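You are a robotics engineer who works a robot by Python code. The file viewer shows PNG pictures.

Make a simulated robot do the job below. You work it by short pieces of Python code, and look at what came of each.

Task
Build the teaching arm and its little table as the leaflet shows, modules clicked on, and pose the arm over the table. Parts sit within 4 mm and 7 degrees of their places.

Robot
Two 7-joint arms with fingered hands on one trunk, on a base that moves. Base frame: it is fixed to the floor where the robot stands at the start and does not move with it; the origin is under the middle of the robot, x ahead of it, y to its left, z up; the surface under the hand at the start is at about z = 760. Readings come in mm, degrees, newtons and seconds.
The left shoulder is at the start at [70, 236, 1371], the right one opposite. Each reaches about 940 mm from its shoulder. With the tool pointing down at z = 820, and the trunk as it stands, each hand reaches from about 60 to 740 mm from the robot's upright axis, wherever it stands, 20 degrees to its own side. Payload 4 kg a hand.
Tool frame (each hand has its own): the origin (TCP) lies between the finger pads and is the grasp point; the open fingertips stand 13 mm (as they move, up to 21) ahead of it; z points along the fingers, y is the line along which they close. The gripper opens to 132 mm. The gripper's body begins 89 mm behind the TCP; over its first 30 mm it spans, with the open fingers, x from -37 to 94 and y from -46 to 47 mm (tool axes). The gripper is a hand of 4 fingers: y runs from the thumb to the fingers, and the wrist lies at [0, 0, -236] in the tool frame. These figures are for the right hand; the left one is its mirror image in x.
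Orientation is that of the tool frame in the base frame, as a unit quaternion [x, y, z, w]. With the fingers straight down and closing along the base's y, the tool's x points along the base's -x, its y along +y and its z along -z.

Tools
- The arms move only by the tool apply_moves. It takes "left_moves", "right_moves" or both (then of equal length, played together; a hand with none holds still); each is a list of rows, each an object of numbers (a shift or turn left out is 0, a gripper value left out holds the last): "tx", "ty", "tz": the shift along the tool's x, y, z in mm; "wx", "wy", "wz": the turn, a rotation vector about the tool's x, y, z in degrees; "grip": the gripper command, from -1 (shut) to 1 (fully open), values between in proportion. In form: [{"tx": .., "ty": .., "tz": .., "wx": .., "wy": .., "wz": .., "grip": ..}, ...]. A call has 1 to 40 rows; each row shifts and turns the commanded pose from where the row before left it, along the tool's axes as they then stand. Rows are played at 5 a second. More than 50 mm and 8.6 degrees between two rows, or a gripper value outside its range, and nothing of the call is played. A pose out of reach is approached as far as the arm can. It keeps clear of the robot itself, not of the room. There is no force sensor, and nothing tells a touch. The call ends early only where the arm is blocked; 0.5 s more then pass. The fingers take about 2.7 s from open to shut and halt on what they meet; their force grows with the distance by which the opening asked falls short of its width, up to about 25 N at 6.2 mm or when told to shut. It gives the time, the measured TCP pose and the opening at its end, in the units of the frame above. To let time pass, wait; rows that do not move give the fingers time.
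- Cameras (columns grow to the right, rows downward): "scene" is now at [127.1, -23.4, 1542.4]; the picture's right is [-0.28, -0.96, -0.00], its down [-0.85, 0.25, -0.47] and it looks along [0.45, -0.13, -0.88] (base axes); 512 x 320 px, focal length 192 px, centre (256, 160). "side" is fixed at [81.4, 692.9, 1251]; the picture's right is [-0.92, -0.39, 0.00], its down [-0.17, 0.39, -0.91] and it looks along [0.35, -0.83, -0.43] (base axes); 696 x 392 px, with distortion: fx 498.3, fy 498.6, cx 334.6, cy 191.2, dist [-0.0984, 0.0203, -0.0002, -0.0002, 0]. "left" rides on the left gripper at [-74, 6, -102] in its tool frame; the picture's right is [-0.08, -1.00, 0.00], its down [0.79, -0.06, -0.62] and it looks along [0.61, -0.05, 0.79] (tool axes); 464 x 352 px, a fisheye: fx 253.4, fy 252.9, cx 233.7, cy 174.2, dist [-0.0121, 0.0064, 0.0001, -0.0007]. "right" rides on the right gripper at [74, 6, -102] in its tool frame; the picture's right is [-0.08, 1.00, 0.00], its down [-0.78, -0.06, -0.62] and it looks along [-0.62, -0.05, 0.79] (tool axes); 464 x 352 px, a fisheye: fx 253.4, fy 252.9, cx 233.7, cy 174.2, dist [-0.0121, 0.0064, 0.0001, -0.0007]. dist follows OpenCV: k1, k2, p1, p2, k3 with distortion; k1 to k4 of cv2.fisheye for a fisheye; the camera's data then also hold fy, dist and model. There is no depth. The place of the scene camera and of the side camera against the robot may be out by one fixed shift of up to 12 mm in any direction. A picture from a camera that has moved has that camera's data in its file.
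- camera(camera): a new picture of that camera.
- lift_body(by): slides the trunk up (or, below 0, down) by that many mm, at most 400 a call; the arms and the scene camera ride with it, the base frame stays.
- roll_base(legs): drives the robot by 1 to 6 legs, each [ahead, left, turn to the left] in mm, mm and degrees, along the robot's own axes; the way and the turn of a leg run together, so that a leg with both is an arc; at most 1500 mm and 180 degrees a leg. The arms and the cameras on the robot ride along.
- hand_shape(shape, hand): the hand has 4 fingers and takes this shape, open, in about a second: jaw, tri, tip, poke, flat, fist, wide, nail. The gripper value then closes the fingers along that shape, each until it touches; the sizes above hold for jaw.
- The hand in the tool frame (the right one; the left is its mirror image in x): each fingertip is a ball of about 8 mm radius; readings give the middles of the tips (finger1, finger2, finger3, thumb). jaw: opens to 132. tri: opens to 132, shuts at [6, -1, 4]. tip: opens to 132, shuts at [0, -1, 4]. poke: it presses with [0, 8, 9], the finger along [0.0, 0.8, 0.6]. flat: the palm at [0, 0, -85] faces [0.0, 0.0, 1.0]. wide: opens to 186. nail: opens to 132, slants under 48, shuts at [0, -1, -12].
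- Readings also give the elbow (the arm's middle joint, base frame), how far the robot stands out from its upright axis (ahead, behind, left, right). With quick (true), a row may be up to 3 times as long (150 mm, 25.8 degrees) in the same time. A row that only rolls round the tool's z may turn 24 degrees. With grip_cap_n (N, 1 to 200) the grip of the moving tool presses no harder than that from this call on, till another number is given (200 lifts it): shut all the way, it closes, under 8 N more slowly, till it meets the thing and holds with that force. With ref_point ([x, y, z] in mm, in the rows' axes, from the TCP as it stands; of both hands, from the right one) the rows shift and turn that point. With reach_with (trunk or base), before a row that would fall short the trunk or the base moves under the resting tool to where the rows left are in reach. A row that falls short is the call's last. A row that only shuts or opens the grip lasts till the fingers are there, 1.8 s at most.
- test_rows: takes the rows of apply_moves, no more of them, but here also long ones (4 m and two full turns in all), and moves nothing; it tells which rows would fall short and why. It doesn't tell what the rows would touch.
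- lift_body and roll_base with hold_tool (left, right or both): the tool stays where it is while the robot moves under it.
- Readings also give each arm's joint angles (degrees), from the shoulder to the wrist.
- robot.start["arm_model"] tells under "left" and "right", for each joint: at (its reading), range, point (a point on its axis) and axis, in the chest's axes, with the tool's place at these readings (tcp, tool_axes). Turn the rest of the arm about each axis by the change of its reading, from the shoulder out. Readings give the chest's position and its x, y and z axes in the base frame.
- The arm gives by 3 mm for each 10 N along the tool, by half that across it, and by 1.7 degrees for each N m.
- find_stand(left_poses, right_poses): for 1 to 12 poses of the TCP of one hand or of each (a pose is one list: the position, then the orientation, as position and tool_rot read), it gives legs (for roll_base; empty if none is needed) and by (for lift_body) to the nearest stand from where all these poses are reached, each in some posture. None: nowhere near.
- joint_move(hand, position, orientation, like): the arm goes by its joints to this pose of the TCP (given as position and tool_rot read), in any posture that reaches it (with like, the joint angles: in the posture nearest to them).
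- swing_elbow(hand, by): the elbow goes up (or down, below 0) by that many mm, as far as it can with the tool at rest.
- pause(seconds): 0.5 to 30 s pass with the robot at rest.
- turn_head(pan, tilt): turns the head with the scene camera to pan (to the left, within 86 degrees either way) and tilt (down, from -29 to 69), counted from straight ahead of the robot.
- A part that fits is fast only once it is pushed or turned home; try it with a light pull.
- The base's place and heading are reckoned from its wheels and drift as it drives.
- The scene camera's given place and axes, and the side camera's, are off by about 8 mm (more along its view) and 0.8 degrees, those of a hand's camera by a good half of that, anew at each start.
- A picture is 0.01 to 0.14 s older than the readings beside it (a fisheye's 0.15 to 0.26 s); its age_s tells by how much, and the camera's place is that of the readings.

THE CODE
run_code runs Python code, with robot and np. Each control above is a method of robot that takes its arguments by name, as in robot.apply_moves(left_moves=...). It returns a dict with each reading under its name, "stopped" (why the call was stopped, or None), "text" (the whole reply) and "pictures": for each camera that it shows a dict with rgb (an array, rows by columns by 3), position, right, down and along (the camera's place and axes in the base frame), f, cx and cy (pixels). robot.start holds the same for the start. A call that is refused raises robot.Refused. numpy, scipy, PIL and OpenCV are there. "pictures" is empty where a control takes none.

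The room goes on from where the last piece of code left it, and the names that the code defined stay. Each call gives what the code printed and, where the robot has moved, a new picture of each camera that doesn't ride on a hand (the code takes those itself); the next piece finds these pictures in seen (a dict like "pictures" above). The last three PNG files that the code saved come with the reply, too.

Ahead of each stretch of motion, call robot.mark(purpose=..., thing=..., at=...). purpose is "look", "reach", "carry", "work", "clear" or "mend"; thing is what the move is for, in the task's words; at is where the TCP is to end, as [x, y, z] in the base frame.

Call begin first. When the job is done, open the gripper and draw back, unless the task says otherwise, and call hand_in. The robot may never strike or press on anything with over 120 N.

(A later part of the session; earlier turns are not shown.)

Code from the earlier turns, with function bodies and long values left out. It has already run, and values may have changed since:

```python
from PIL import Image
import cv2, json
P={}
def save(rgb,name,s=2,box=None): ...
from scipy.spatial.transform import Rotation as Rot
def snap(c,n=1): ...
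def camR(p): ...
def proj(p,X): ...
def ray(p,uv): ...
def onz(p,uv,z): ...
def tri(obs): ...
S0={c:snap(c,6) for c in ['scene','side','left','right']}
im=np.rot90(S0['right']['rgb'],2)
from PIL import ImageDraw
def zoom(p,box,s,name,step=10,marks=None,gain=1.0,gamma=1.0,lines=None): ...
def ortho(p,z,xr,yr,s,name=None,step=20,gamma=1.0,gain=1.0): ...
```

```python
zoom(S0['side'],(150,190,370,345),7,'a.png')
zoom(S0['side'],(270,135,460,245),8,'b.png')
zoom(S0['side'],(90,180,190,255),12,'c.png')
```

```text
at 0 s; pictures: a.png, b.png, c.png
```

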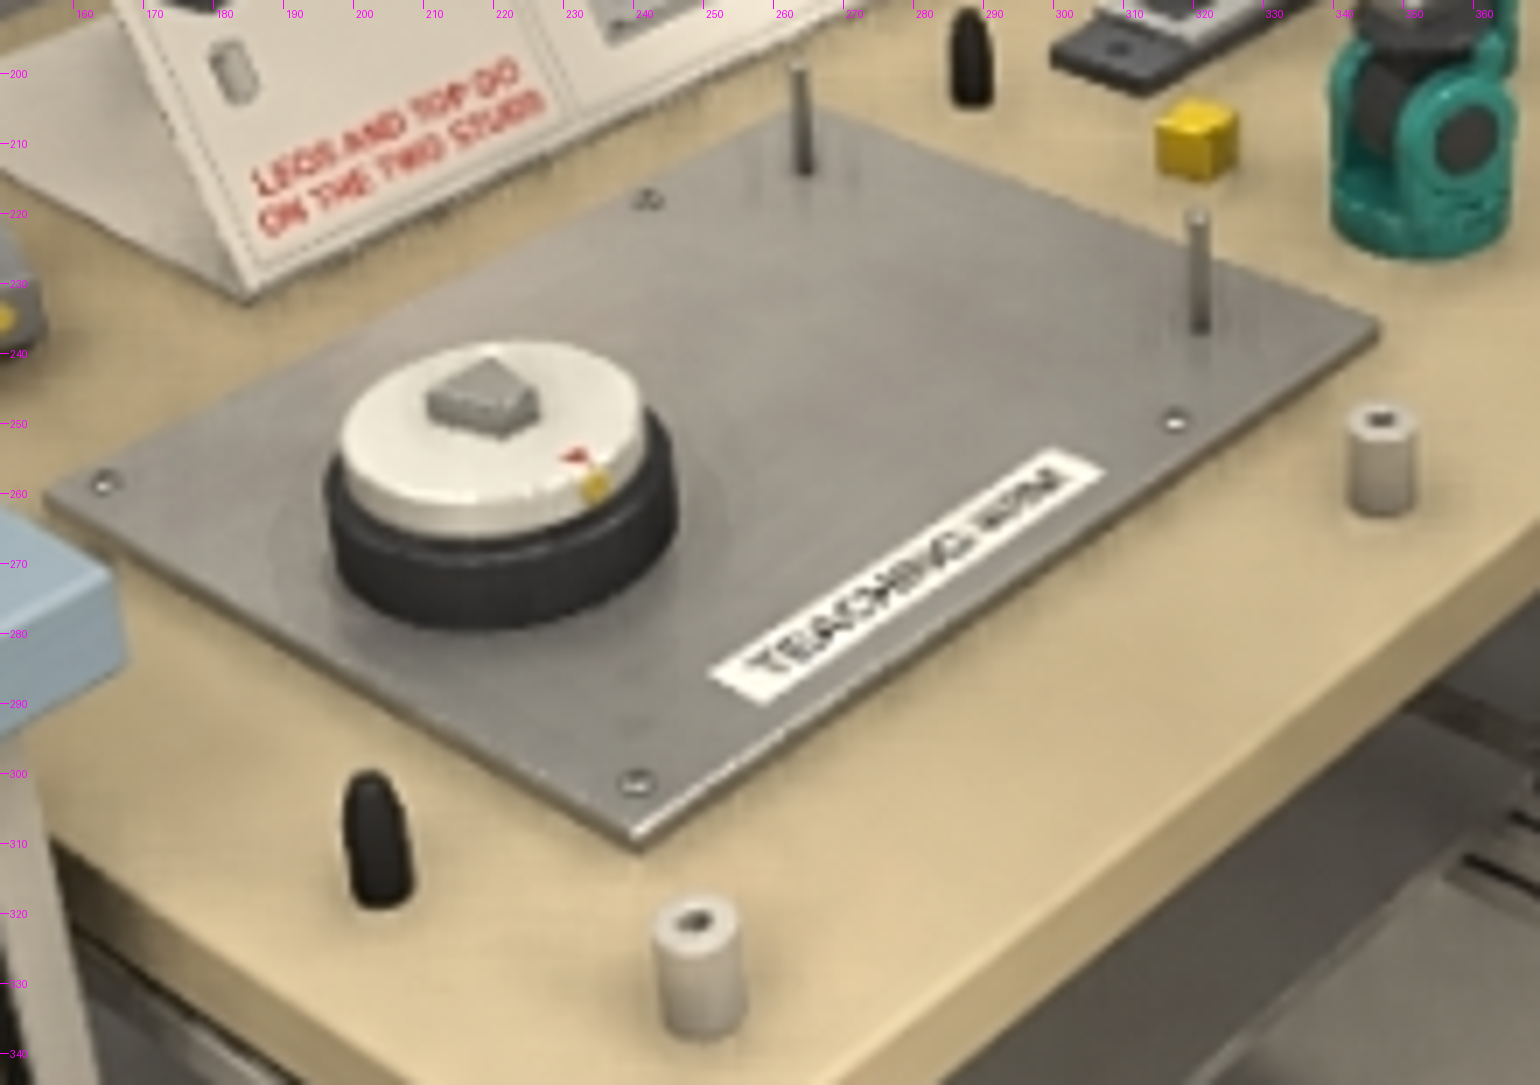

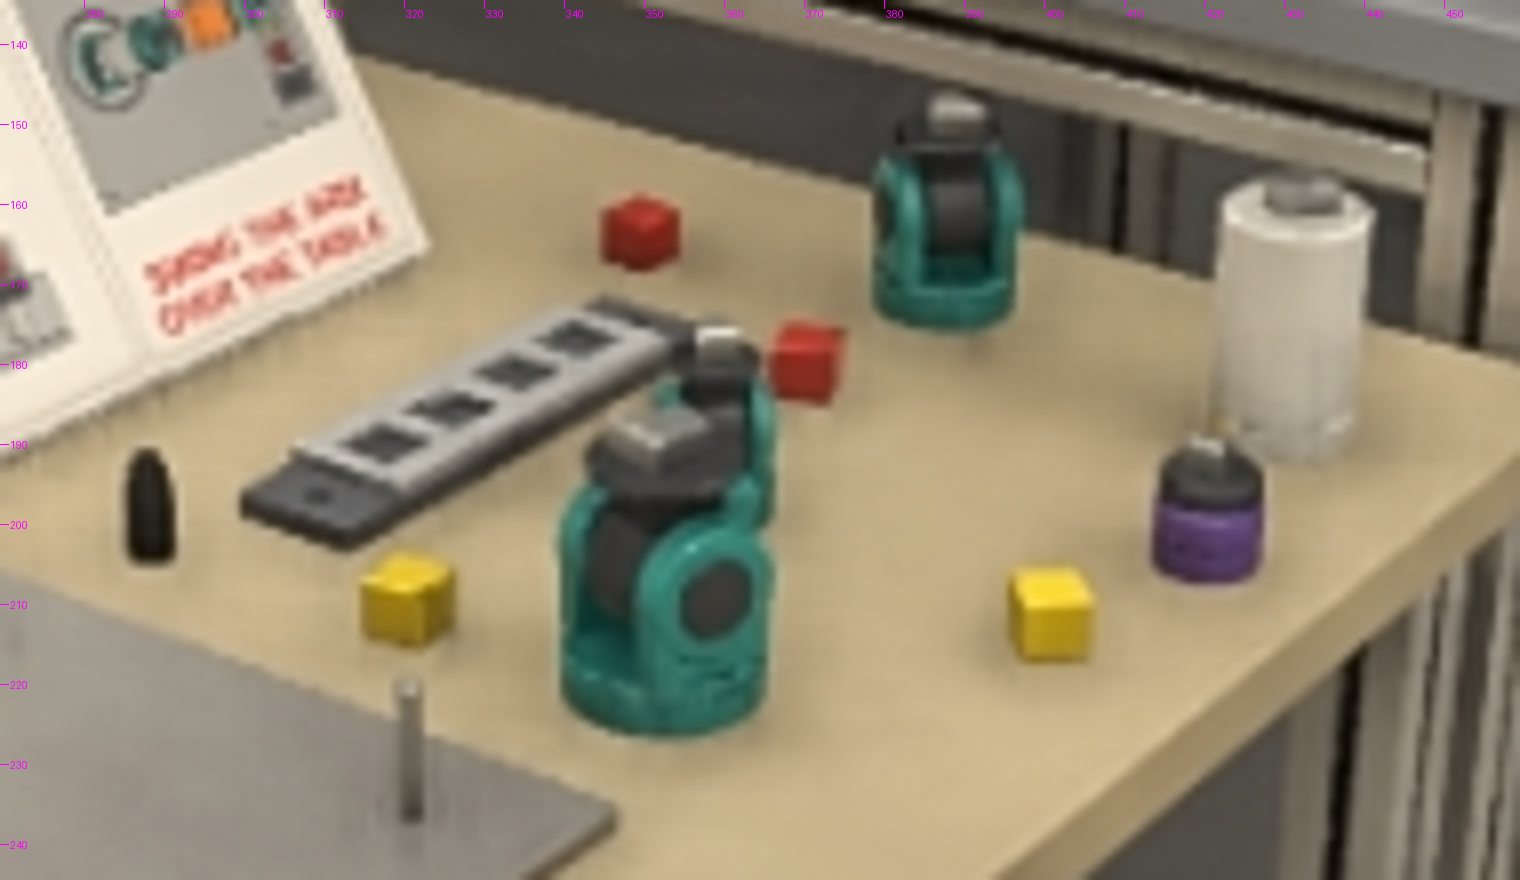

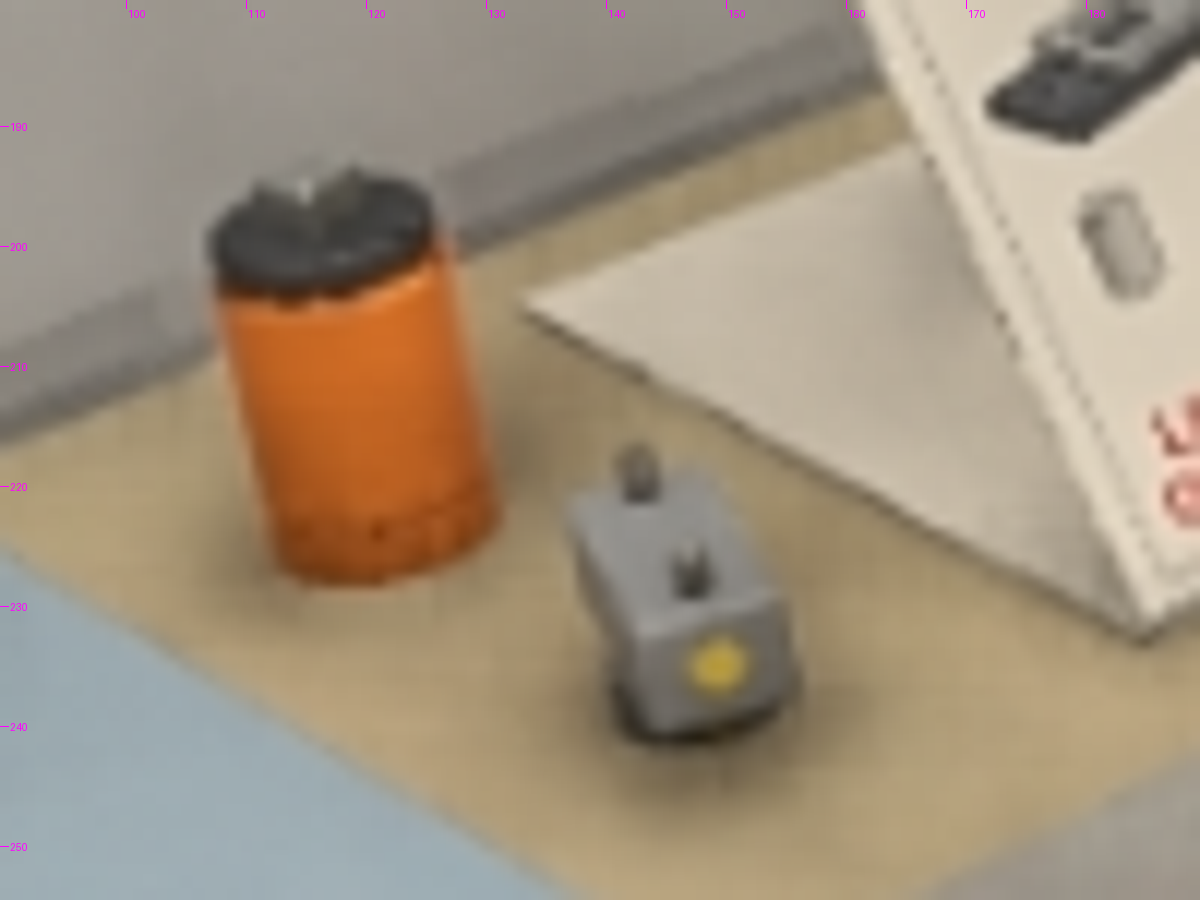

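```python
zoom(S0['left'],(80,0,300,145),7,'a.png',gamma=1.6)
zoom(S0['left'],(280,0,464,190),7,'b.png')
zoom(S0['right'],(180,0,464,165),6,'c.png',gain=1.2)
```

```text
at 0 s; pictures: a.png, b.png, c.png
```

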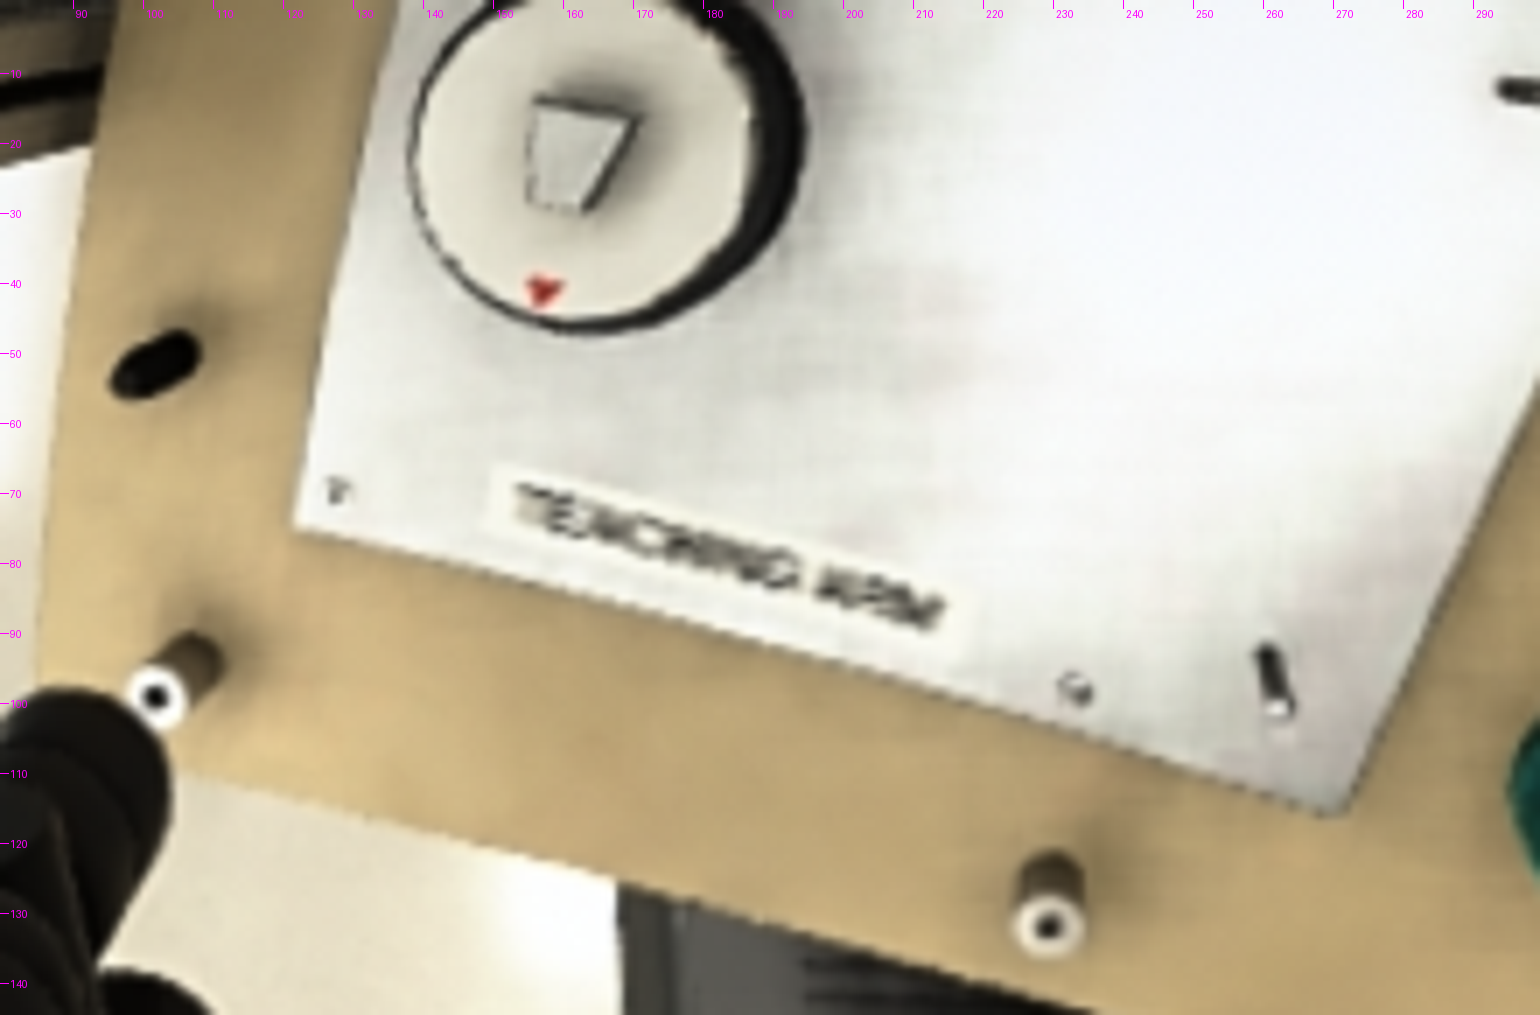

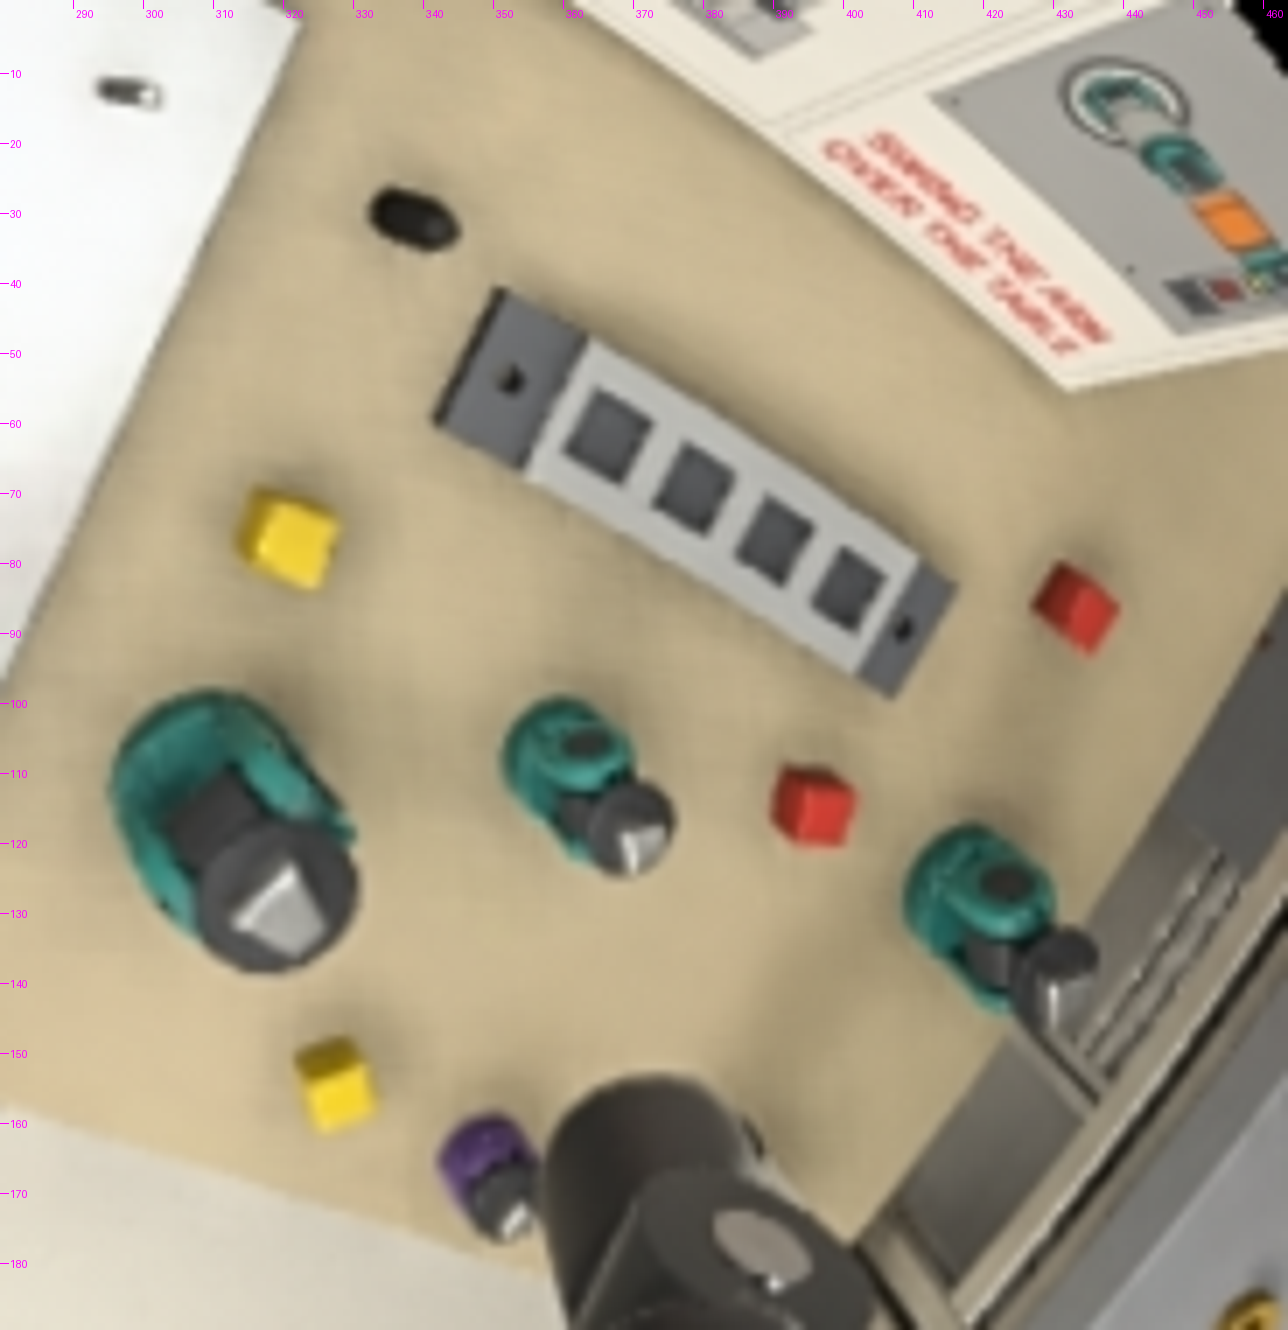

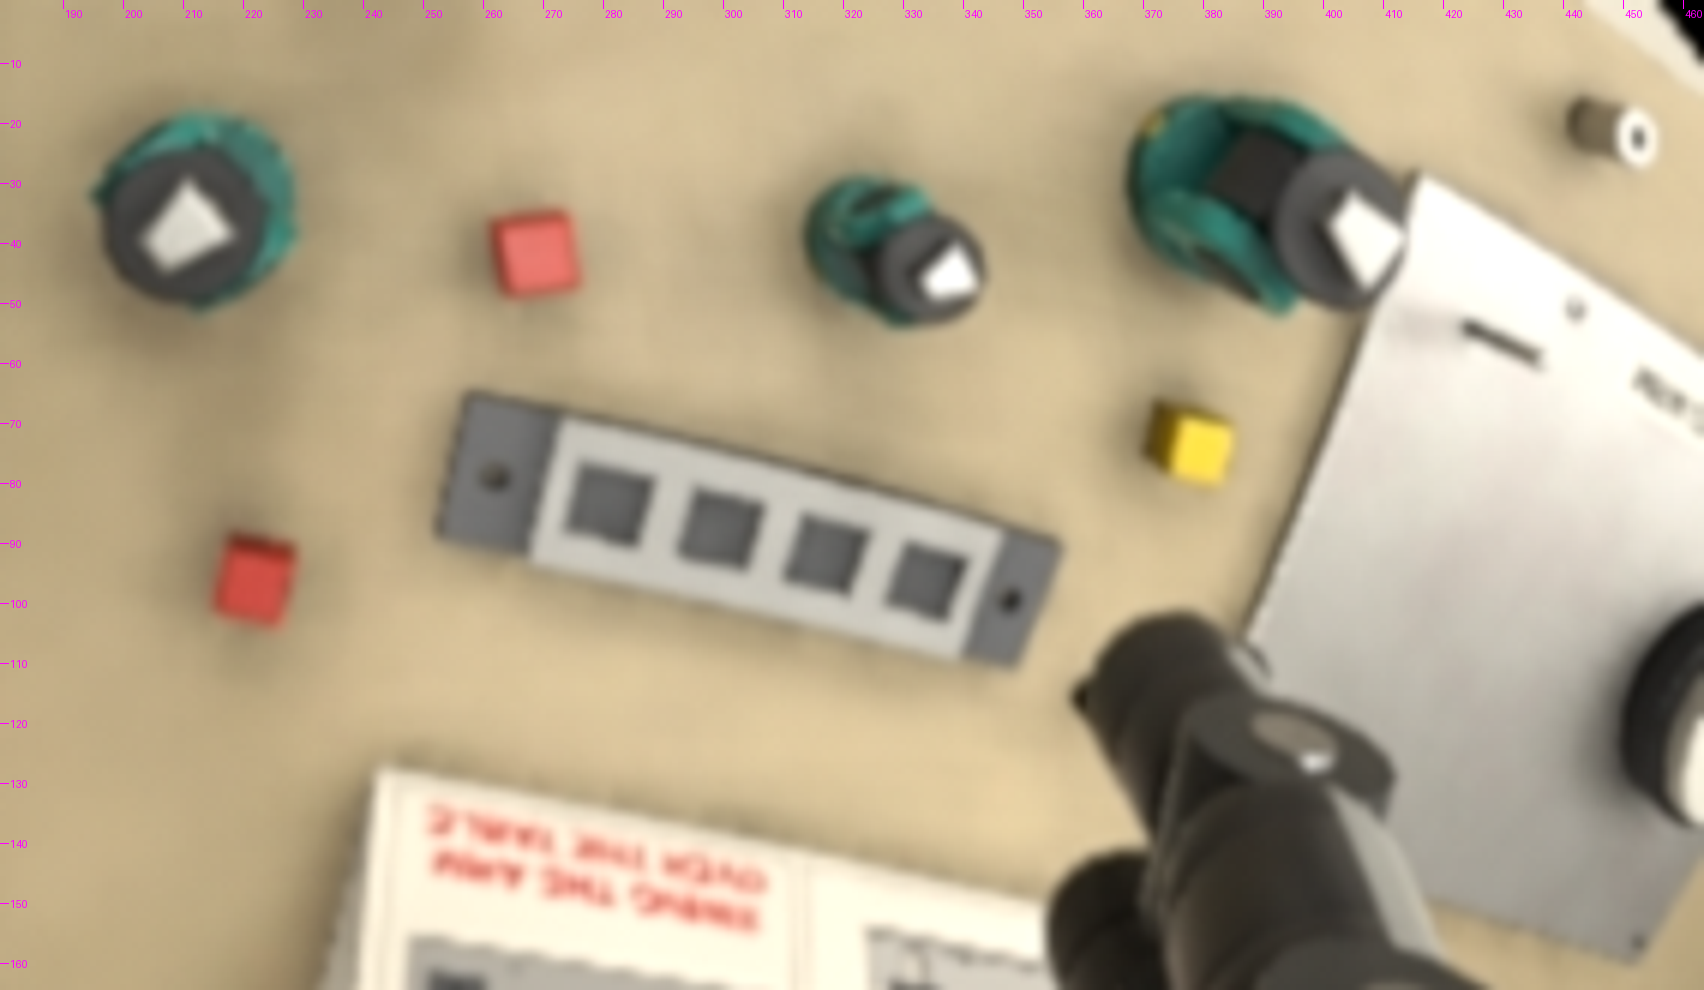

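```python
from scipy.optimize import least_squares
PICS={}; OBS=[]
def addobs(key,box,s,d,sig=0.4):
    for n,(X,Y) in d.items():
        OBS[:]=[o for o in OBS if not(o[0]==key and o[1]==n)]
        OBS.append((key,n,np.array([box[0]+X/s-.5,box[1]+Y/s-.5]),sig))
for c in S0: PICS[c+'0']=S0[c]
addobs('side0',(150,190),7,dict(pFL=(636,836),pFR=(1380,322),pBL=(44,493),sFL=(636,783),sFR=(1176,422),sBL=(104,484),sBR=(648,199),stF=(1197,214),stFb=(1200,330),stB=(798,65),stBb=(805,172),legL=(695,921),legM=(1382,419),tri=(576,457)))
addobs('side0',(270,135),8,dict(hL=(319,495),k1=(385,443),k2=(452,407),k3=(517,372),k4=(578,339),y1=(408,571),y2=(1051,585),r1=(808,338),r2=(641,208),lBR=(430,245)))
addobs('left0',(80,0),7,dict(pFL=(293,527),pFR=(1343,819),sFL=(338,490),sFR=(1076,689),stF=(1278,708),stFb=(1268,655),legL=(155,696),legM=(1049,927),tri=(544,290)))
addobs('left0',(280,0),7,dict(stB=(149,96),stBb=(108,89),hL=(511,380),hR=(903,627),k1=(608,436),k2=(693,489),k3=(774,541),k4=(849,590),y1=(294,548),y2=(339,1098),r1=(821,815),r2=(1089,619),lBR=(1068,391)))
addobs('right0',(180,0),6,dict(legM=(1637,137),pFR=(1421,172),sFR=(1576,309),stFb=(1468,327),stF=(1542,361),sBL=(1638,942),pBL=(1638,967),hR=(495,476),hL=(1010,600),k1=(927,581),k2=(826,554),k3=(720,530),k4=(609,505),y1=(1200,450),r1=(539,257),r2=(253,590),lBR=(377,767)))
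addobs('scene0',(150,60),7,dict(legL=(133,1041),legM=(562,1015),tri=(300,806),sFL=(220,945),sFR=(545,923),sBL=(258,650),sBR=(548,637),pFL=(203,962),pFR=(672,938),k1=(839,682),k2=(884,680),k3=(931,678),k4=(978,676),y1=(743,769),y2=(918,981),r1=(1044,753),r2=(1097,617),lBR=(1022,566)),0.5)
CAL={c:np.zeros(6) for c in ['scene','side','left','right']}
def cor(p,cal=None):
    if p.get('cor'): p=p['raw']
    v=(cal or CAL)[p['name']]; R=camR(p); q=dict(p)
    q['position']=p['position']+R@v[:3]; R2=R@Rot.from_rotvec(np.radians(v[3:])).as_matrix()
    q['right'],q['down'],q['along']=R2.T; q['cor']=True; q['raw']=p
    return q
PT={}
EXTRA=[]
def bundle(verbose=True):
    names=sorted({o[1] for o in OBS}); names=[n for n in names if sum(o[1]==n for o in OBS)>=2]
    cams=list(CAL)
    for n in names:
        if n not in PT: PT[n]=tri([(cor(PICS[o[0]]),o[2]) for o in OBS if o[1]==n])[0]
    x0=np.concatenate([CAL[c] for c in cams]+[PT[n] for n in names])
    keys=sorted({o[0] for o in OBS})
    grp={k:[o for o in OBS if o[0]==k and o[1] in names] for k in keys}
    def unpack(x):
        return {c:x[6*i:6*i+6] for i,c in enumerate(cams)},{n:x[24+3*i:27+3*i] for i,n in enumerate(names)}
    def f(x):
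        cal,pt=unpack(x); r=[]
        for k in keys:
            g=grp[k]
            if not g: continue
            r.append(((proj(cor(PICS[k],cal),[pt[o[1]] for o in g])-[o[2] for o in g])/np.array([o[3] for o in g])[:,None]).ravel())
        for c in cams:
            sg=np.array([3,3,4,.4,.4,.4]) if c in('left','right') else np.array([10,10,12,.7,.7,.7])
            r.append(cal[c]/sg)
        for e in EXTRA: r.append(np.atleast_1d(e(cal,pt)))
        return np.concatenate(r)
    s=least_squares(f,x0,loss='soft_l1',f_scale=2.0)
    cal,pt=unpack(s.x); CAL.update(cal); PT.update(pt)
    cov=np.linalg.inv(s.jac.T@s.jac); sd=np.sqrt(np.diag(cov))
    if verbose:
        for i,c in enumerate(cams): print(c,CAL[c],'+-',sd[6*i:6*i+6])
        for i,n in enumerate(names): print(n,PT[n],sd[24+3*i:27+3*i].round(1),' '.join('%s:%.1f'%(o[0],np.linalg.norm(proj(cor(PICS[o[0]]),PT[n])[0]-o[2])) for o in OBS if o[1]==n))
def flat(names,sg=0.3):
    def e(cal,pt):
        z=np.array([pt[n][2] for n in names if n in pt]); return (z-z.mean())/sg
    return e
EXTRA[:]=[flat(['sFL','sFR','sBL','sBR']),flat(['pFL','pFR','pBL','stFb','stBb'],.6),flat(['stF','stB']),flat(['legL','legM']),flat(['y1','y2','r1','r2']),flat(['k1','k2','k3','k4']),flat(['hL','hR'])]
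bundle()
def toolT(r,h):
    return np.array(r[h+'_position'],float),Rot.from_quat(r[h+'_tool_rot']).as_matrix()
def tipcircles(p,r,h,rad=8):
    t,R=toolT(r,h); L=[]
    for f in r[h+'_fingertips']:
        c=t+R@np.array(f); d=c-p['position']; d/=np.linalg.norm(d); a=np.cross(d,[0.1,0.2,1]); a/=np.linalg.norm(a); b=np.cross(d,a)
        th=np.linspace(0,2*np.pi,40); L.append(proj(p,c+rad*(np.outer(np.cos(th),a)+np.outer(np.sin(th),b))))
    return L
for h,n in(('left','a.png'),('right','b.png')):
    p=cor(S0[h]); zoom(p,(0,70,464,250),4,n,lines=tipcircles(p,robot.start,h),gamma=0.7)
```

```text
scene [ 5.41  1.15  6.43 -0.2   1.09  0.76] +- [6.42 6.39 4.88 0.43 0.42 0.27]
side [ 9.82  0.56 -4.8  -0.4  -0.1   0.35] +- [4.81 4.76 7.51 0.17 0.24 0.18]
left [-0.78  0.62  0.99 -0.51  0.25  0.23] +- [2.52 2.61 2.79 0.32 0.22 0.21]
right [-0.05  1.69  1.47 -0.2  -0.1   0.05] +- [2.74 2.62 2.86 0.25 0.26 0.22]
hL [ 508.81 -191.79  768.73] [3.  2.5 4.2] side0:0.1 left0:0.2 right0:0.2
hR [ 471.77 -335.7   768.66] [3.  3.  4.2] left0:0.2 right0:0.2
k1 [ 501.55 -219.65  773.52] [2.9 2.5 4.2] side0:0.1 left0:0.2 right0:0.2 scene0:0.1
k2 [ 493.87 -248.84  773.46] [2.9 2.6 4.2] side0:0.0 left0:0.1 right0:0.1 scene0:0.2
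k3 [ 486.45 -278.28  773.5 ] [2.9 2.7 4.2] side0:0.2 left0:0.0 right0:0.1 scene0:0.1
k4 [ 478.99 -307.58  773.51] [3.  2.8 4.2] side0:0.2 left0:0.2 right0:0.1 scene0:0.0
lBR [ 554.88 -371.04  766.92] [3.3 3.3 4.3] side0:0.2 left0:0.2 right0:0.1 scene0:0.4
legL [400.71 233.41 784.76] [3.1 4.  4.1] side0:0.2 left0:0.3 scene0:0.4
legM [342.31   2.63 784.68] [2.9 2.7 4.2] side0:0.1 left0:0.1 right0:0.2 scene0:0.1
pBL [652.33 141.71 767.97] [3.8 3.6 4.3] side0:0.1 right0:0.1
pFL [439.44 196.89 767.79] [3.1 3.7 4.2] side0:0.2 left0:0.1 scene0:0.4
pFR [371.   -69.32 767.81] [2.8 2.5 4.3] side0:0.5 left0:0.3 right0:0.1 scene0:0.1
r1 [ 413.18 -323.64  777.97] [2.9 2.8 4.2] side0:0.3 left0:0.6 right0:0.2 scene0:0.2
r2 [ 494.63 -398.72  778.09] [3.1 3.4 4.2] side0:0.1 left0:0.3 right0:0.2 scene0:0.2
sBL [639.36 133.61 768.94] [3.7 3.5 4.3] side0:0.0 right0:0.1 scene0:0.2
sBR [592.47 -49.41 768.96] [3.5 3.  4.3] side0:0.0 scene0:0.2
sFL [448.45 183.05 768.95] [3.1 3.6 4.2] side0:0.1 left0:0.2 scene0:0.6
sFR [400.82   0.53 768.94] [2.8 2.7 4.3] side0:0.2 left0:0.1 right0:0.2 scene0:0.5
stB [558.33 -82.   804.04] [3.  2.4 4. ] side0:0.1 left0:0.0
stBb [558.43 -81.91 768.26] [3.1 2.5 4.3] side0:0.3 left0:0.1
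stF [413.9  -43.91 804.06] [2.7 2.5 4. ] side0:0.2 left0:0.2 right0:0.2
stFb [413.84 -44.54 768.37] [2.8 2.5 4.2] side0:0.1 left0:0.3 right0:0.3
tri [502.05 118.98 803.21] [3.  3.2 4. ] side0:0.0 left0:0.1 scene0:0.3
y1 [ 458.47 -141.86  778.14] [2.8 2.4 4.2] side0:0.3 left0:0.4 right0:0.2 scene0:0.2
y2 [ 302.1  -196.82  778.13] [3.  2.6 4.2] side0:0.3 left0:0.2 scene0:0.2
at 0 s; pictures: a.png, b.png
```

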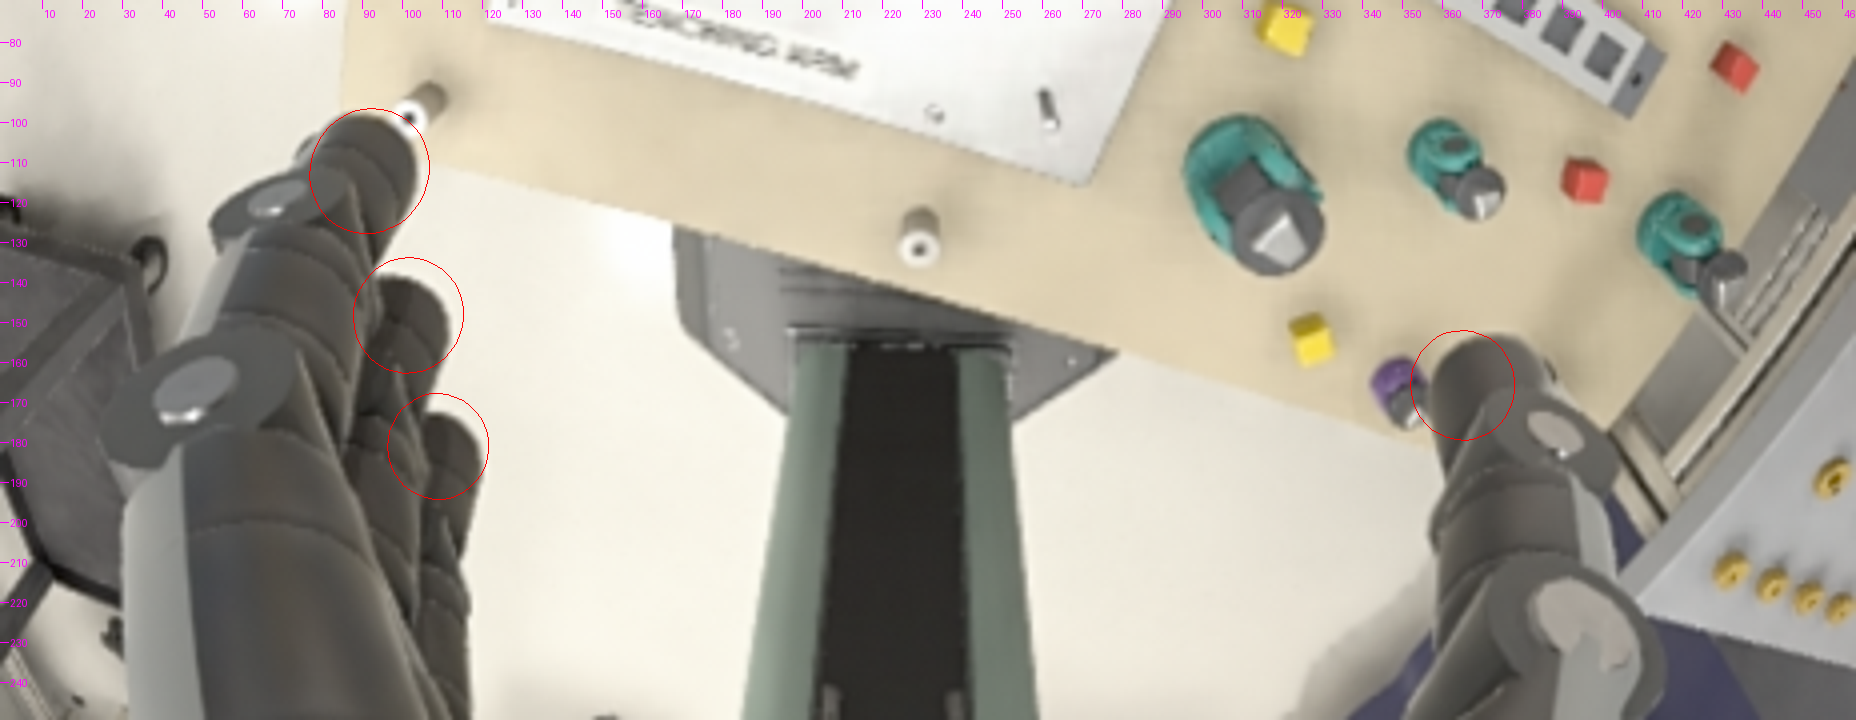

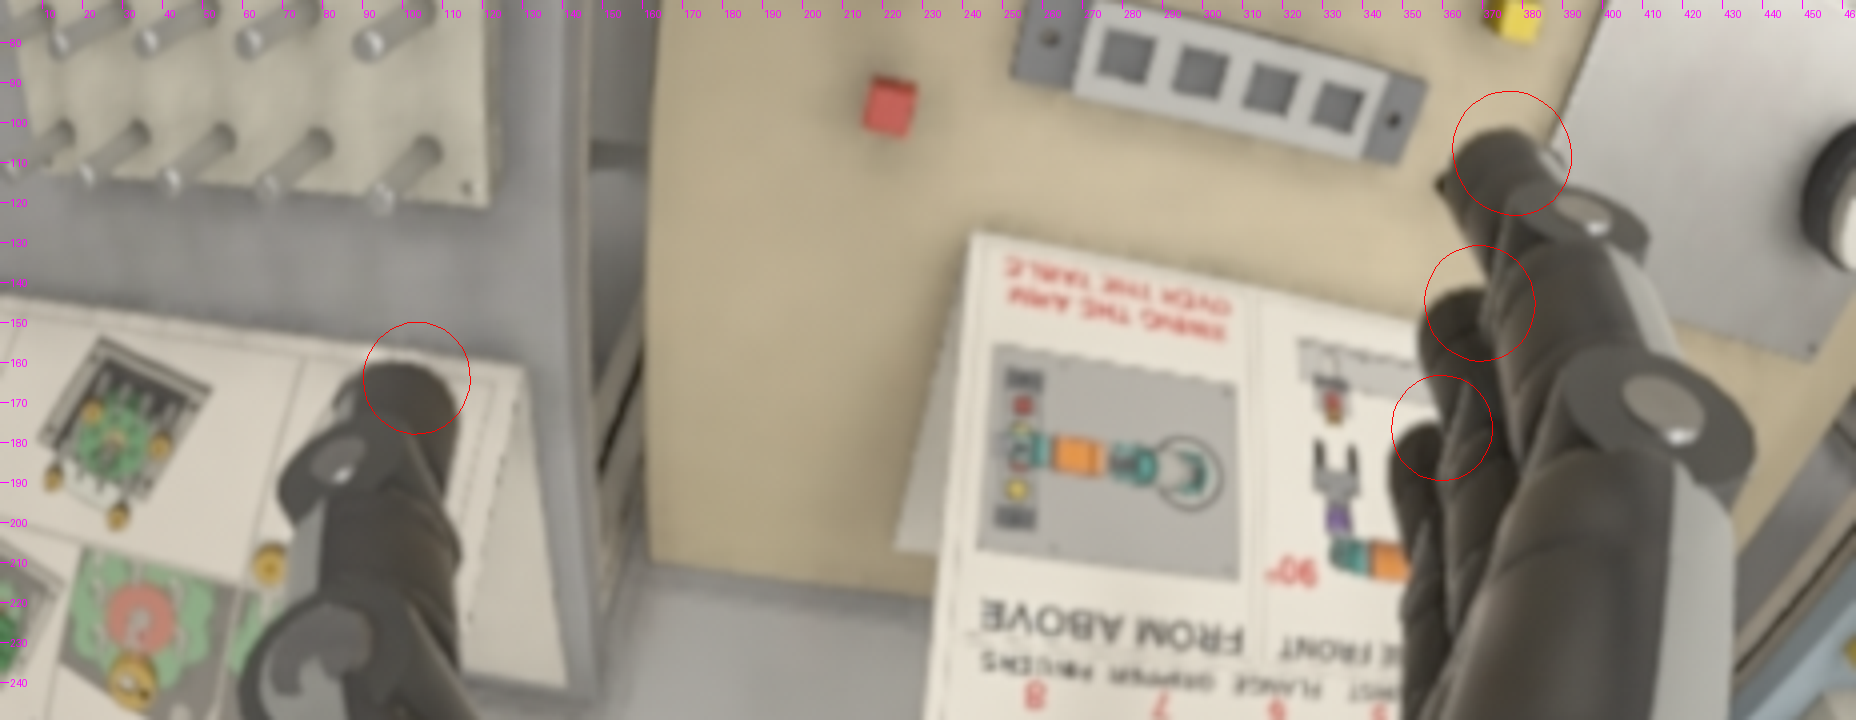

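```python
def U(box,s,X,Y): return np.array([box[0]+X/s-.5,box[1]+Y/s-.5])
C={k:cor(PICS[k]) for k in PICS}
Lb=lambda X,Y:(C['left0'],U((280,0),7,X,Y)); La=lambda X,Y:(C['left0'],U((80,0),7,X,Y))
Rc=lambda X,Y:(C['right0'],U((180,0),6,X,Y)); Sb=lambda X,Y:(C['side0'],U((270,135),8,X,Y)); Sa=lambda X,Y:(C['side0'],U((150,190),7,X,Y)); Sc=lambda X,Y:(C['side0'],U((90,180),12,X,Y))
Sn=lambda X,Y:(C['scene0'],U((150,60),7,X,Y))
print('sh disc',tri([Lb(277,892),Rc(1341,228),Sb(657,455)]))
for a,b in [((293,866),(1369,291)),((231,921),(1405,238)),((283,956),(1356,191)),((326,919),(1327,229))]: print(tri([Lb(*a),Rc(*b)]))
print('wr peg',tri([Lb(643,843),Rc(950,272),Sb(720,335)]))
print('el peg',tri([Lb(1066,1000),Rc(186,226),Sb(957,103)]))
print('fl peg',tri([Lb(515,1220),Sb(1207,443),Sn(1043,978)]))
print('ua peg',tri([Sb(1303,185),Sn(1210,908)]))
print('tt peg',tri([La(574,152),Sa(484,383)]))
print('gr',tri([Sc(665,545),Sn(315,510)]))
for n,(p,uv) in dict(sh=Sb(664,735),el=Sb(945,330),ua=Sb(1284,462),fl=Sb(1207,585),fo=Sc(375,585),f1=Sa(381,910),f2=Sb(150,564),gr=Sc(700,745)).items(): print(n,'front base edge',onz(p,uv,760))
def strip(ims,name):
    W=sum(i.width for i in ims); H=max(i.height for i in ims); o=Image.new('RGB',(W,H)); x=0
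    for i in ims: o.paste(i,(x,0)); x+=i.width
    if name: o.save(name)
    return o
def vstrip(ims,name):
    H=sum(i.height for i in ims); W=max(i.width for i in ims); o=Image.new('RGB',(W,H)); y=0
    for i in ims: o.paste(i,(0,y)); y+=i.height
    if name: o.save(name)
    return o
def oc(p,c,z,h=35,s=7,name=None,**k): return ortho(p,z,(c[0]-h,c[0]+h),(c[1]-h,c[1]+h),s,name,step=10,**k)
```

```text
sh disc (array([ 387.82, -138.57,  825.97]), [array([-0.1,  0.3]), array([-0. ,  0.9]), array([0.5, 0.2])])
(array([ 399.76, -136.11,  836.23]), [array([-0.2,  0.3]), array([-0.2,  0.3])])
(array([ 384.7 , -125.7 ,  835.24]), [array([ 0.1, -0.2]), array([ 0.2, -0.2])])
(array([ 376.17, -141.08,  833.92]), [array([ 0. , -0.1]), array([ 0.1, -0.1])])
(array([ 386.74, -148.8 ,  834.11]), [array([-0.1,  0.1]), array([-0.1,  0.1])])
wr peg (array([ 409.47, -237.32,  815.39]), [array([-0.6,  0.4]), array([-0.7,  0. ]), array([-0.4, -0.3])])
el peg (array([ 393.48, -400.48,  827.33]), [array([0. , 0.1]), array([-0.2, -0.4]), array([-0.3,  0. ])])
fl peg (array([ 277.33, -259.31,  796.42]), [array([ 0.5, -0.1]), array([ 0.2, -0. ]), array([-0.3,  0.1])])
ua peg (array([ 276.77, -350.72,  836.9 ]), [array([-0.4, -0.1]), array([0.1, 0.2])])
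tt peg (array([532.81, 110.37, 811.45]), [array([-0.1, -0.2]), array([ 0.2, -0. ])])
gr (array([726.94,  78.8 , 788.85]), [array([0.9, 0.6]), array([-0.3, -0.4])])
sh front base edge [ 378.14 -117.51  760.  ]
el front base edge [ 388.51 -383.52  760.  ]
ua front base edge [ 270.77 -330.91  760.  ]
fl front base edge [ 272.49 -248.13  760.  ]
fo front base edge [807.99  69.92 760.  ]
f1 front base edge [482.45 232.68 760.  ]
f2 front base edge [ 540.72 -151.96  760.  ]
gr front base edge [719.72  88.5  760.  ]
at 0 s; pictures: none, as the robot has not moved
```

```python
row1=strip([oc(C['left0'],(533,110),811.5,30,6,gamma=1.6),oc(C['left0'],(387,-138),834.5,30,6),oc(C['right0'],(387,-138),834.5,30,6),oc(C['right0'],(393,-400),827.5,30,6)],None)
row2=strip([oc(C['left0'],(409,-237),815.5,30,6),oc(C['right0'],(409,-237),815.5,30,6),oc(C['left0'],(277,-259),796.5,30,6),oc(C['scene0'],(277,-351),837,30,6)],None)
row3=strip([oc(C['side0'],(533,110),811.5,30,6),oc(C['side0'],(277,-351),837,30,6),oc(C['side0'],(815,53),825,30,6),oc(C['side0'],(727,79),789,30,6)],None)
vstrip([row1,row2,row3],'a.png')
A7=lambda X,Y:(C['side0'],U((115,50),7,X,Y))
print('leaflet BL',tri([Sa(247,295),Sn(403,578)]))
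print('leaflet TR',tri([A7(1135,38),Sn(1072,85)]))
print('leaflet foot back left',onz(*Sc(522,305),762))
print('table back edge',onz(*Sc(0,447),760),onz(*Sc(880,97),760))
print('forearm',tri([Sc(330,550),Sn(322,438)]))
for k in C: print(k,C[k]['position'])
r=robot.find_stand(left_poses=[[815,53,810,0,1,0,0],[727,79,785,0,1,0,0],[533,110,1100,0,1,0,0],[533,110,1260,0,1,0,0]],right_poses=[[277,-351,810,0,1,0,0],[533,110,850,0,1,0,0],[533,110,1200,0,1,0,0]])
print(r)
```

```text
leaflet BL (array([671.93,  34.15, 763.32]), [array([0.4, 0.2]), array([-0.1, -0.1])])
leaflet TR (array([ 696.49, -409.04, 1028.63]), [array([-0.4, -0.3]), array([0.1, 0.3])])
leaflet foot back left [856.85 -17.79 762.  ]
table back edge [908.48  59.21 760.  ] [ 858.55 -118.58  760.  ]
forearm (array([813.54,  68.63, 761.93]), [array([2. , 1.3]), array([-0.6, -0.8])])
scene0 [ 127.46  -29.15 1536.17]
side0 [  70.57  693.29 1252.53]
left0 [ 558.75   13.6  1174.41]
right0 [ 357.63 -369.33 1142.69]
{'stopped': None, 'text': 'legs: None\nby: None', 'legs': None, 'by': None, 'pictures': {}}
at 0 s; pictures: scene, side, a.png
```

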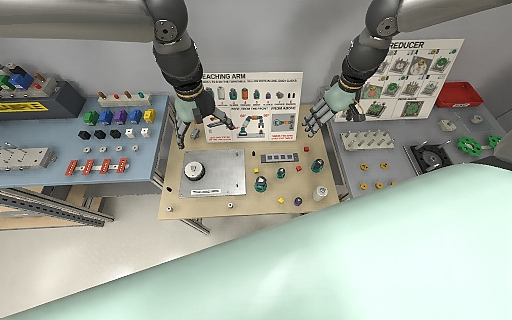

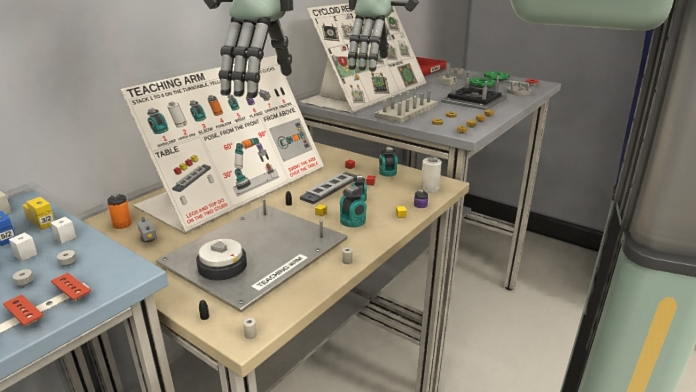

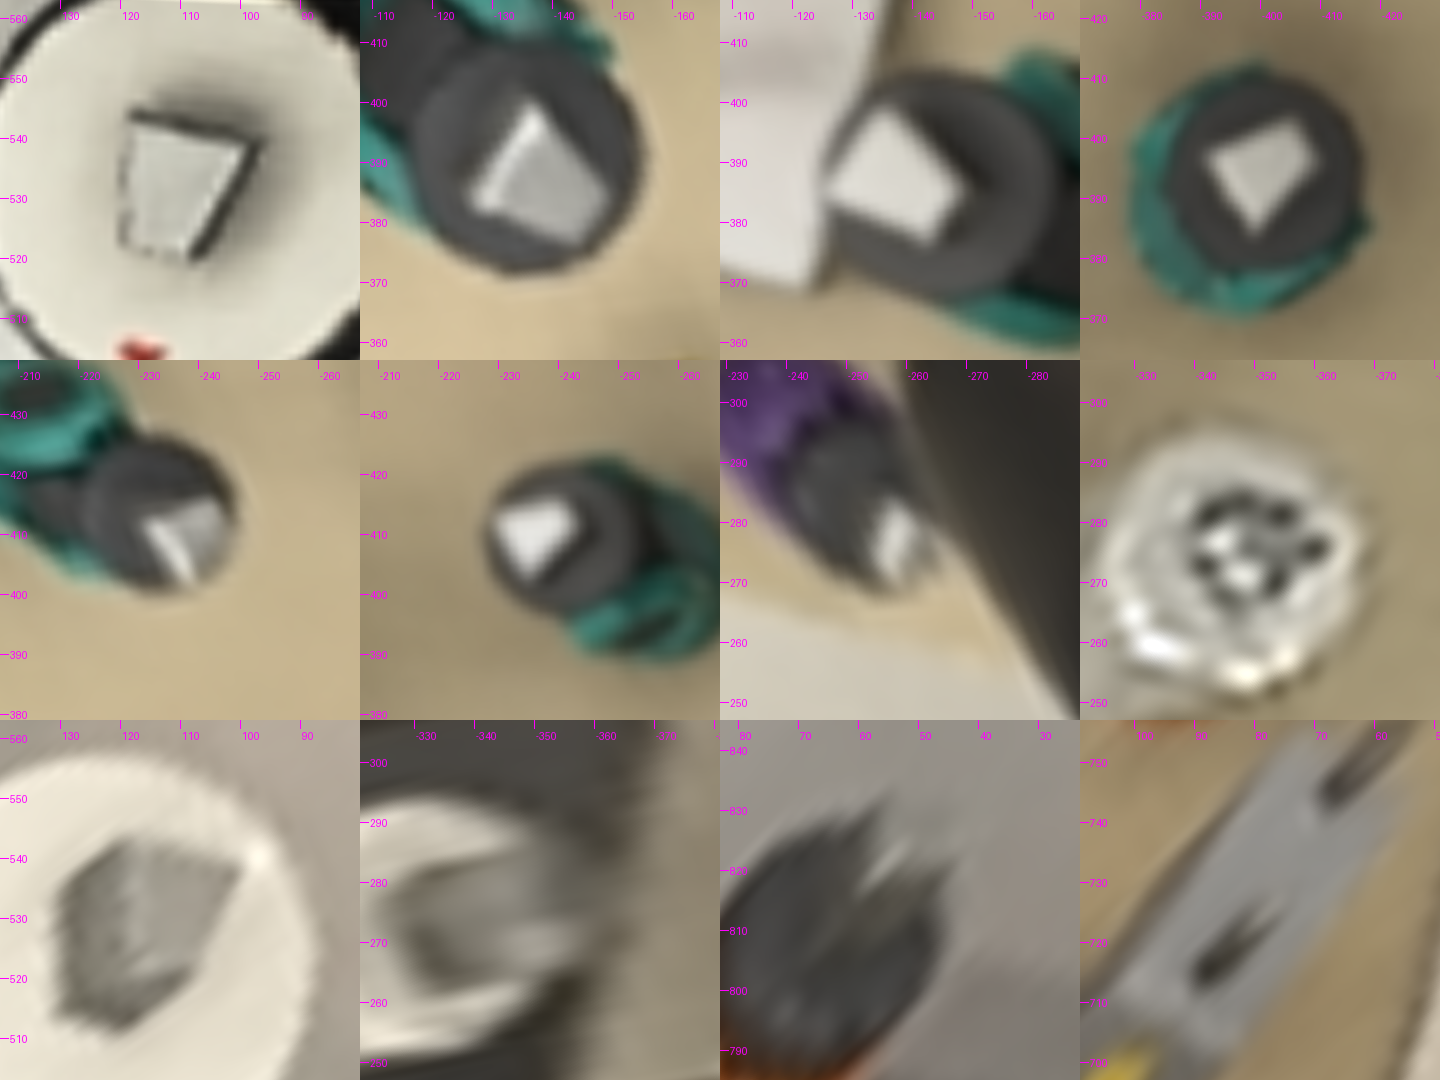

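```python
AM=robot.start['arm_model']
def rotm(a,deg):
    a=np.array(a,float); return Rot.from_rotvec(a/np.linalg.norm(a)*np.radians(deg)).as_matrix()
def fk(h,q,full=False):
    m=AM[h]; R=np.eye(3); t=np.zeros(3); pts=[]; axs=[]
    for i in range(7):
        p=np.array(m['point'][i]); a=np.array(m['axis'][i]); pts.append(R@p+t); axs.append(R@a)
        Ri=rotm(a,q[i]-m['at'][i]); t=t+R@(p-Ri@p); R=R@Ri
    T=R@np.array(m['tcp'])+t; RR=R@np.array(m['tool_axes']).T
    return (T,RR,np.array(pts),np.array(axs)) if full else (T,RR)
def ik(h,pos,R,q0,chest=(4.2,-2.6,1371),yaw=0,it=80):
    Rc=rotm([0,0,1],yaw); p=Rc.T@(np.array(pos,float)-chest); Rt=Rc.T@R
    rg=np.array(AM[h]['range']); q=np.array(q0,float); mid=rg.mean(1); half=(rg[:,1]-rg[:,0])/2
    for k in range(it):
        T,RR,pts,axs=fk(h,q,True)
        e=np.concatenate([(p-T)/200,Rot.from_matrix(Rt@RR.T).as_rotvec()])
        J=np.vstack([np.cross(axs,T-pts).T/200,axs.T])
        Jp=J.T@np.linalg.inv(J@J.T+1e-3*np.eye(6))
        z=(q-mid)/half; g=-0.15*z**5 if k<it-15 else 0*z
        dq=np.degrees(Jp@e+(np.eye(7)-Jp@J)@g); dq*=min(1,15/max(np.abs(dq).max(),1e-9))
        q=np.clip(q+dq,rg[:,0]+1,rg[:,1]-1)
    T,RR=fk(h,q)
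    return q,np.linalg.norm(T-p),np.degrees(np.linalg.norm(Rot.from_matrix(Rt@RR.T).as_rotvec()))
RD=np.diag([-1.,1,-1])
def Rdown(yaw): return rotm([0,0,1],yaw)@RD   # yaw 0: fingers on +y side, tool x along -x
def quat(R): return Rot.from_matrix(R).as_quat().tolist()
for h in('left','right'):
    T,R=fk(h,AM[h]['at']); print(T,R.round(2).tolist())
for pos,h in [((815,53,805),'left'),((727,79,780),'left'),((533,110,1190),'left'),((533,110,1190),'right'),((533,110,850),'right'),((277,-351,815),'right')]:
    print(h,pos,robot.find_stand(**{h+'_poses':[list(pos)+[0,1,0,0]]})['text'].replace('\n',' '))
    for ch in [(4,-3,1371),(104,-3,1371),(104,-3,1271),(154,-3,1371)]:
        q,e,er=ik(h,pos,Rdown(0),AM[h]['at'],ch); print('   ',ch,q.round(0),round(e,1),round(er,1))
zoom(S0['side'],(200,200,696,392),3,'a.png',step=20,gamma=0.7)
zoom(S0['scene'],(100,150,400,300),5,'b.png',step=20)
```

```text
[ 477.9   10.  -293.9] [[-1.0, -0.0, 0.01], [-0.0, 1.0, -0.0], [-0.01, -0.0, -1.0]]
[ 422.2 -371.3 -325.3] [[-1.0, 0.0, 0.01], [0.0, 1.0, -0.0], [-0.01, -0.0, -1.0]]
left (815, 53, 805) legs: [[150.0, -75.0, 0.0], [0.0, 0.0, -15.0]] by: -200.0
    (4, -3, 1371) [  72.  -13. -146.    3.   -1.   65.  -79.] 220.8 37.5
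    (104, -3, 1371) [  70.  -16. -146.    3.   -4.   65.  -80.] 195.8 37.3
    (104, -3, 1271) [  82.  -16. -146.   16.  -23.   64.  -96.] 155.7 26.6
    (154, -3, 1371) [  71.  -16. -146.   15.  -28.   53. -101.] 126.3 22.2
left (727, 79, 780) legs: [[150.0, 0.0, 0.0]] by: -200.0
    (4, -3, 1371) [  68.  -13. -146.    3.   -3.   63.  -81.] 194.7 37.1
    (104, -3, 1371) [  70.   -9. -137.   24.  -50.   27. -128.] 0.0 0.0
    (104, -3, 1271) [  82.    4. -116.   49.  -64.   11. -130.] 0.0 0.0
    (154, -3, 1371) [  69.    5. -112.   48.  -59.   -1. -133.] 0.0 0.0
left (533, 110, 1190) legs: [] by: 0.0
    (4, -3, 1371) [ 127.   20. -120.   98.  -69.   32. -106.] 0.0 0.0
    (104, -3, 1371) [ 130.   28. -114.  120.  -69.   28.  -90.] 0.0 0.0
    (104, -3, 1271) [ 143.   26. -114.  114.  -72.   44.  -95.] 0.0 0.0
    (154, -3, 1371) [ 131.   31. -110.  130.  -69.   28.  -81.] 0.0 0.0
right (533, 110, 1190) legs: [[0.0, 75.0, 0.0], [0.0, 0.0, 15.0]] by: 0.0
    (4, -3, 1371) [-65. 146.  78.  90. -77.  25.  91.] 255.4 35.2
    (104, -3, 1371) [-61. 146.  81. 106. -73.  25. 107.] 208.0 33.0
    (104, -3, 1271) [-47. 146.  79. 101. -71.  40. 102.] 200.0 32.6
    (154, -3, 1371) [-59. 146.  82. 114. -70.  26. 115.] 193.1 32.9
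right (533, 110, 850) legs: [[0.0, 75.0, 0.0], [0.0, 0.0, 15.0]] by: 0.0
    (4, -3, 1371) [-65. 146.  53.  96. -46.  -1.  98.] 409.2 44.2
    (104, -3, 1371) [-65. 146.  55. 110. -48. -10. 109.] 383.3 44.6
    (104, -3, 1271) [-65. 146.  63. 111. -56.  -0. 110.] 308.6 39.5
    (154, -3, 1371) [-65. 146.  56. 117. -50. -15. 116.] 378.9 46.1
right (277, -351, 815) legs: [] by: 0.0
    (4, -3, 1371) [-65. 139.   2. 124. -11. -24.  55.] 128.1 12.6
    (104, -3, 1371) [-65. 119.   1. 133. -11. -38.  36.] 153.7 16.1
    (104, -3, 1271) [-11.  96. -41. 143. -49. -36.  40.] 17.7 2.1
    (154, -3, 1371) [-18.  85. -56. 132. -23. -44.  14.] 0.0 0.0
at 0 s; pictures: scene, side, a.png, b.png
```

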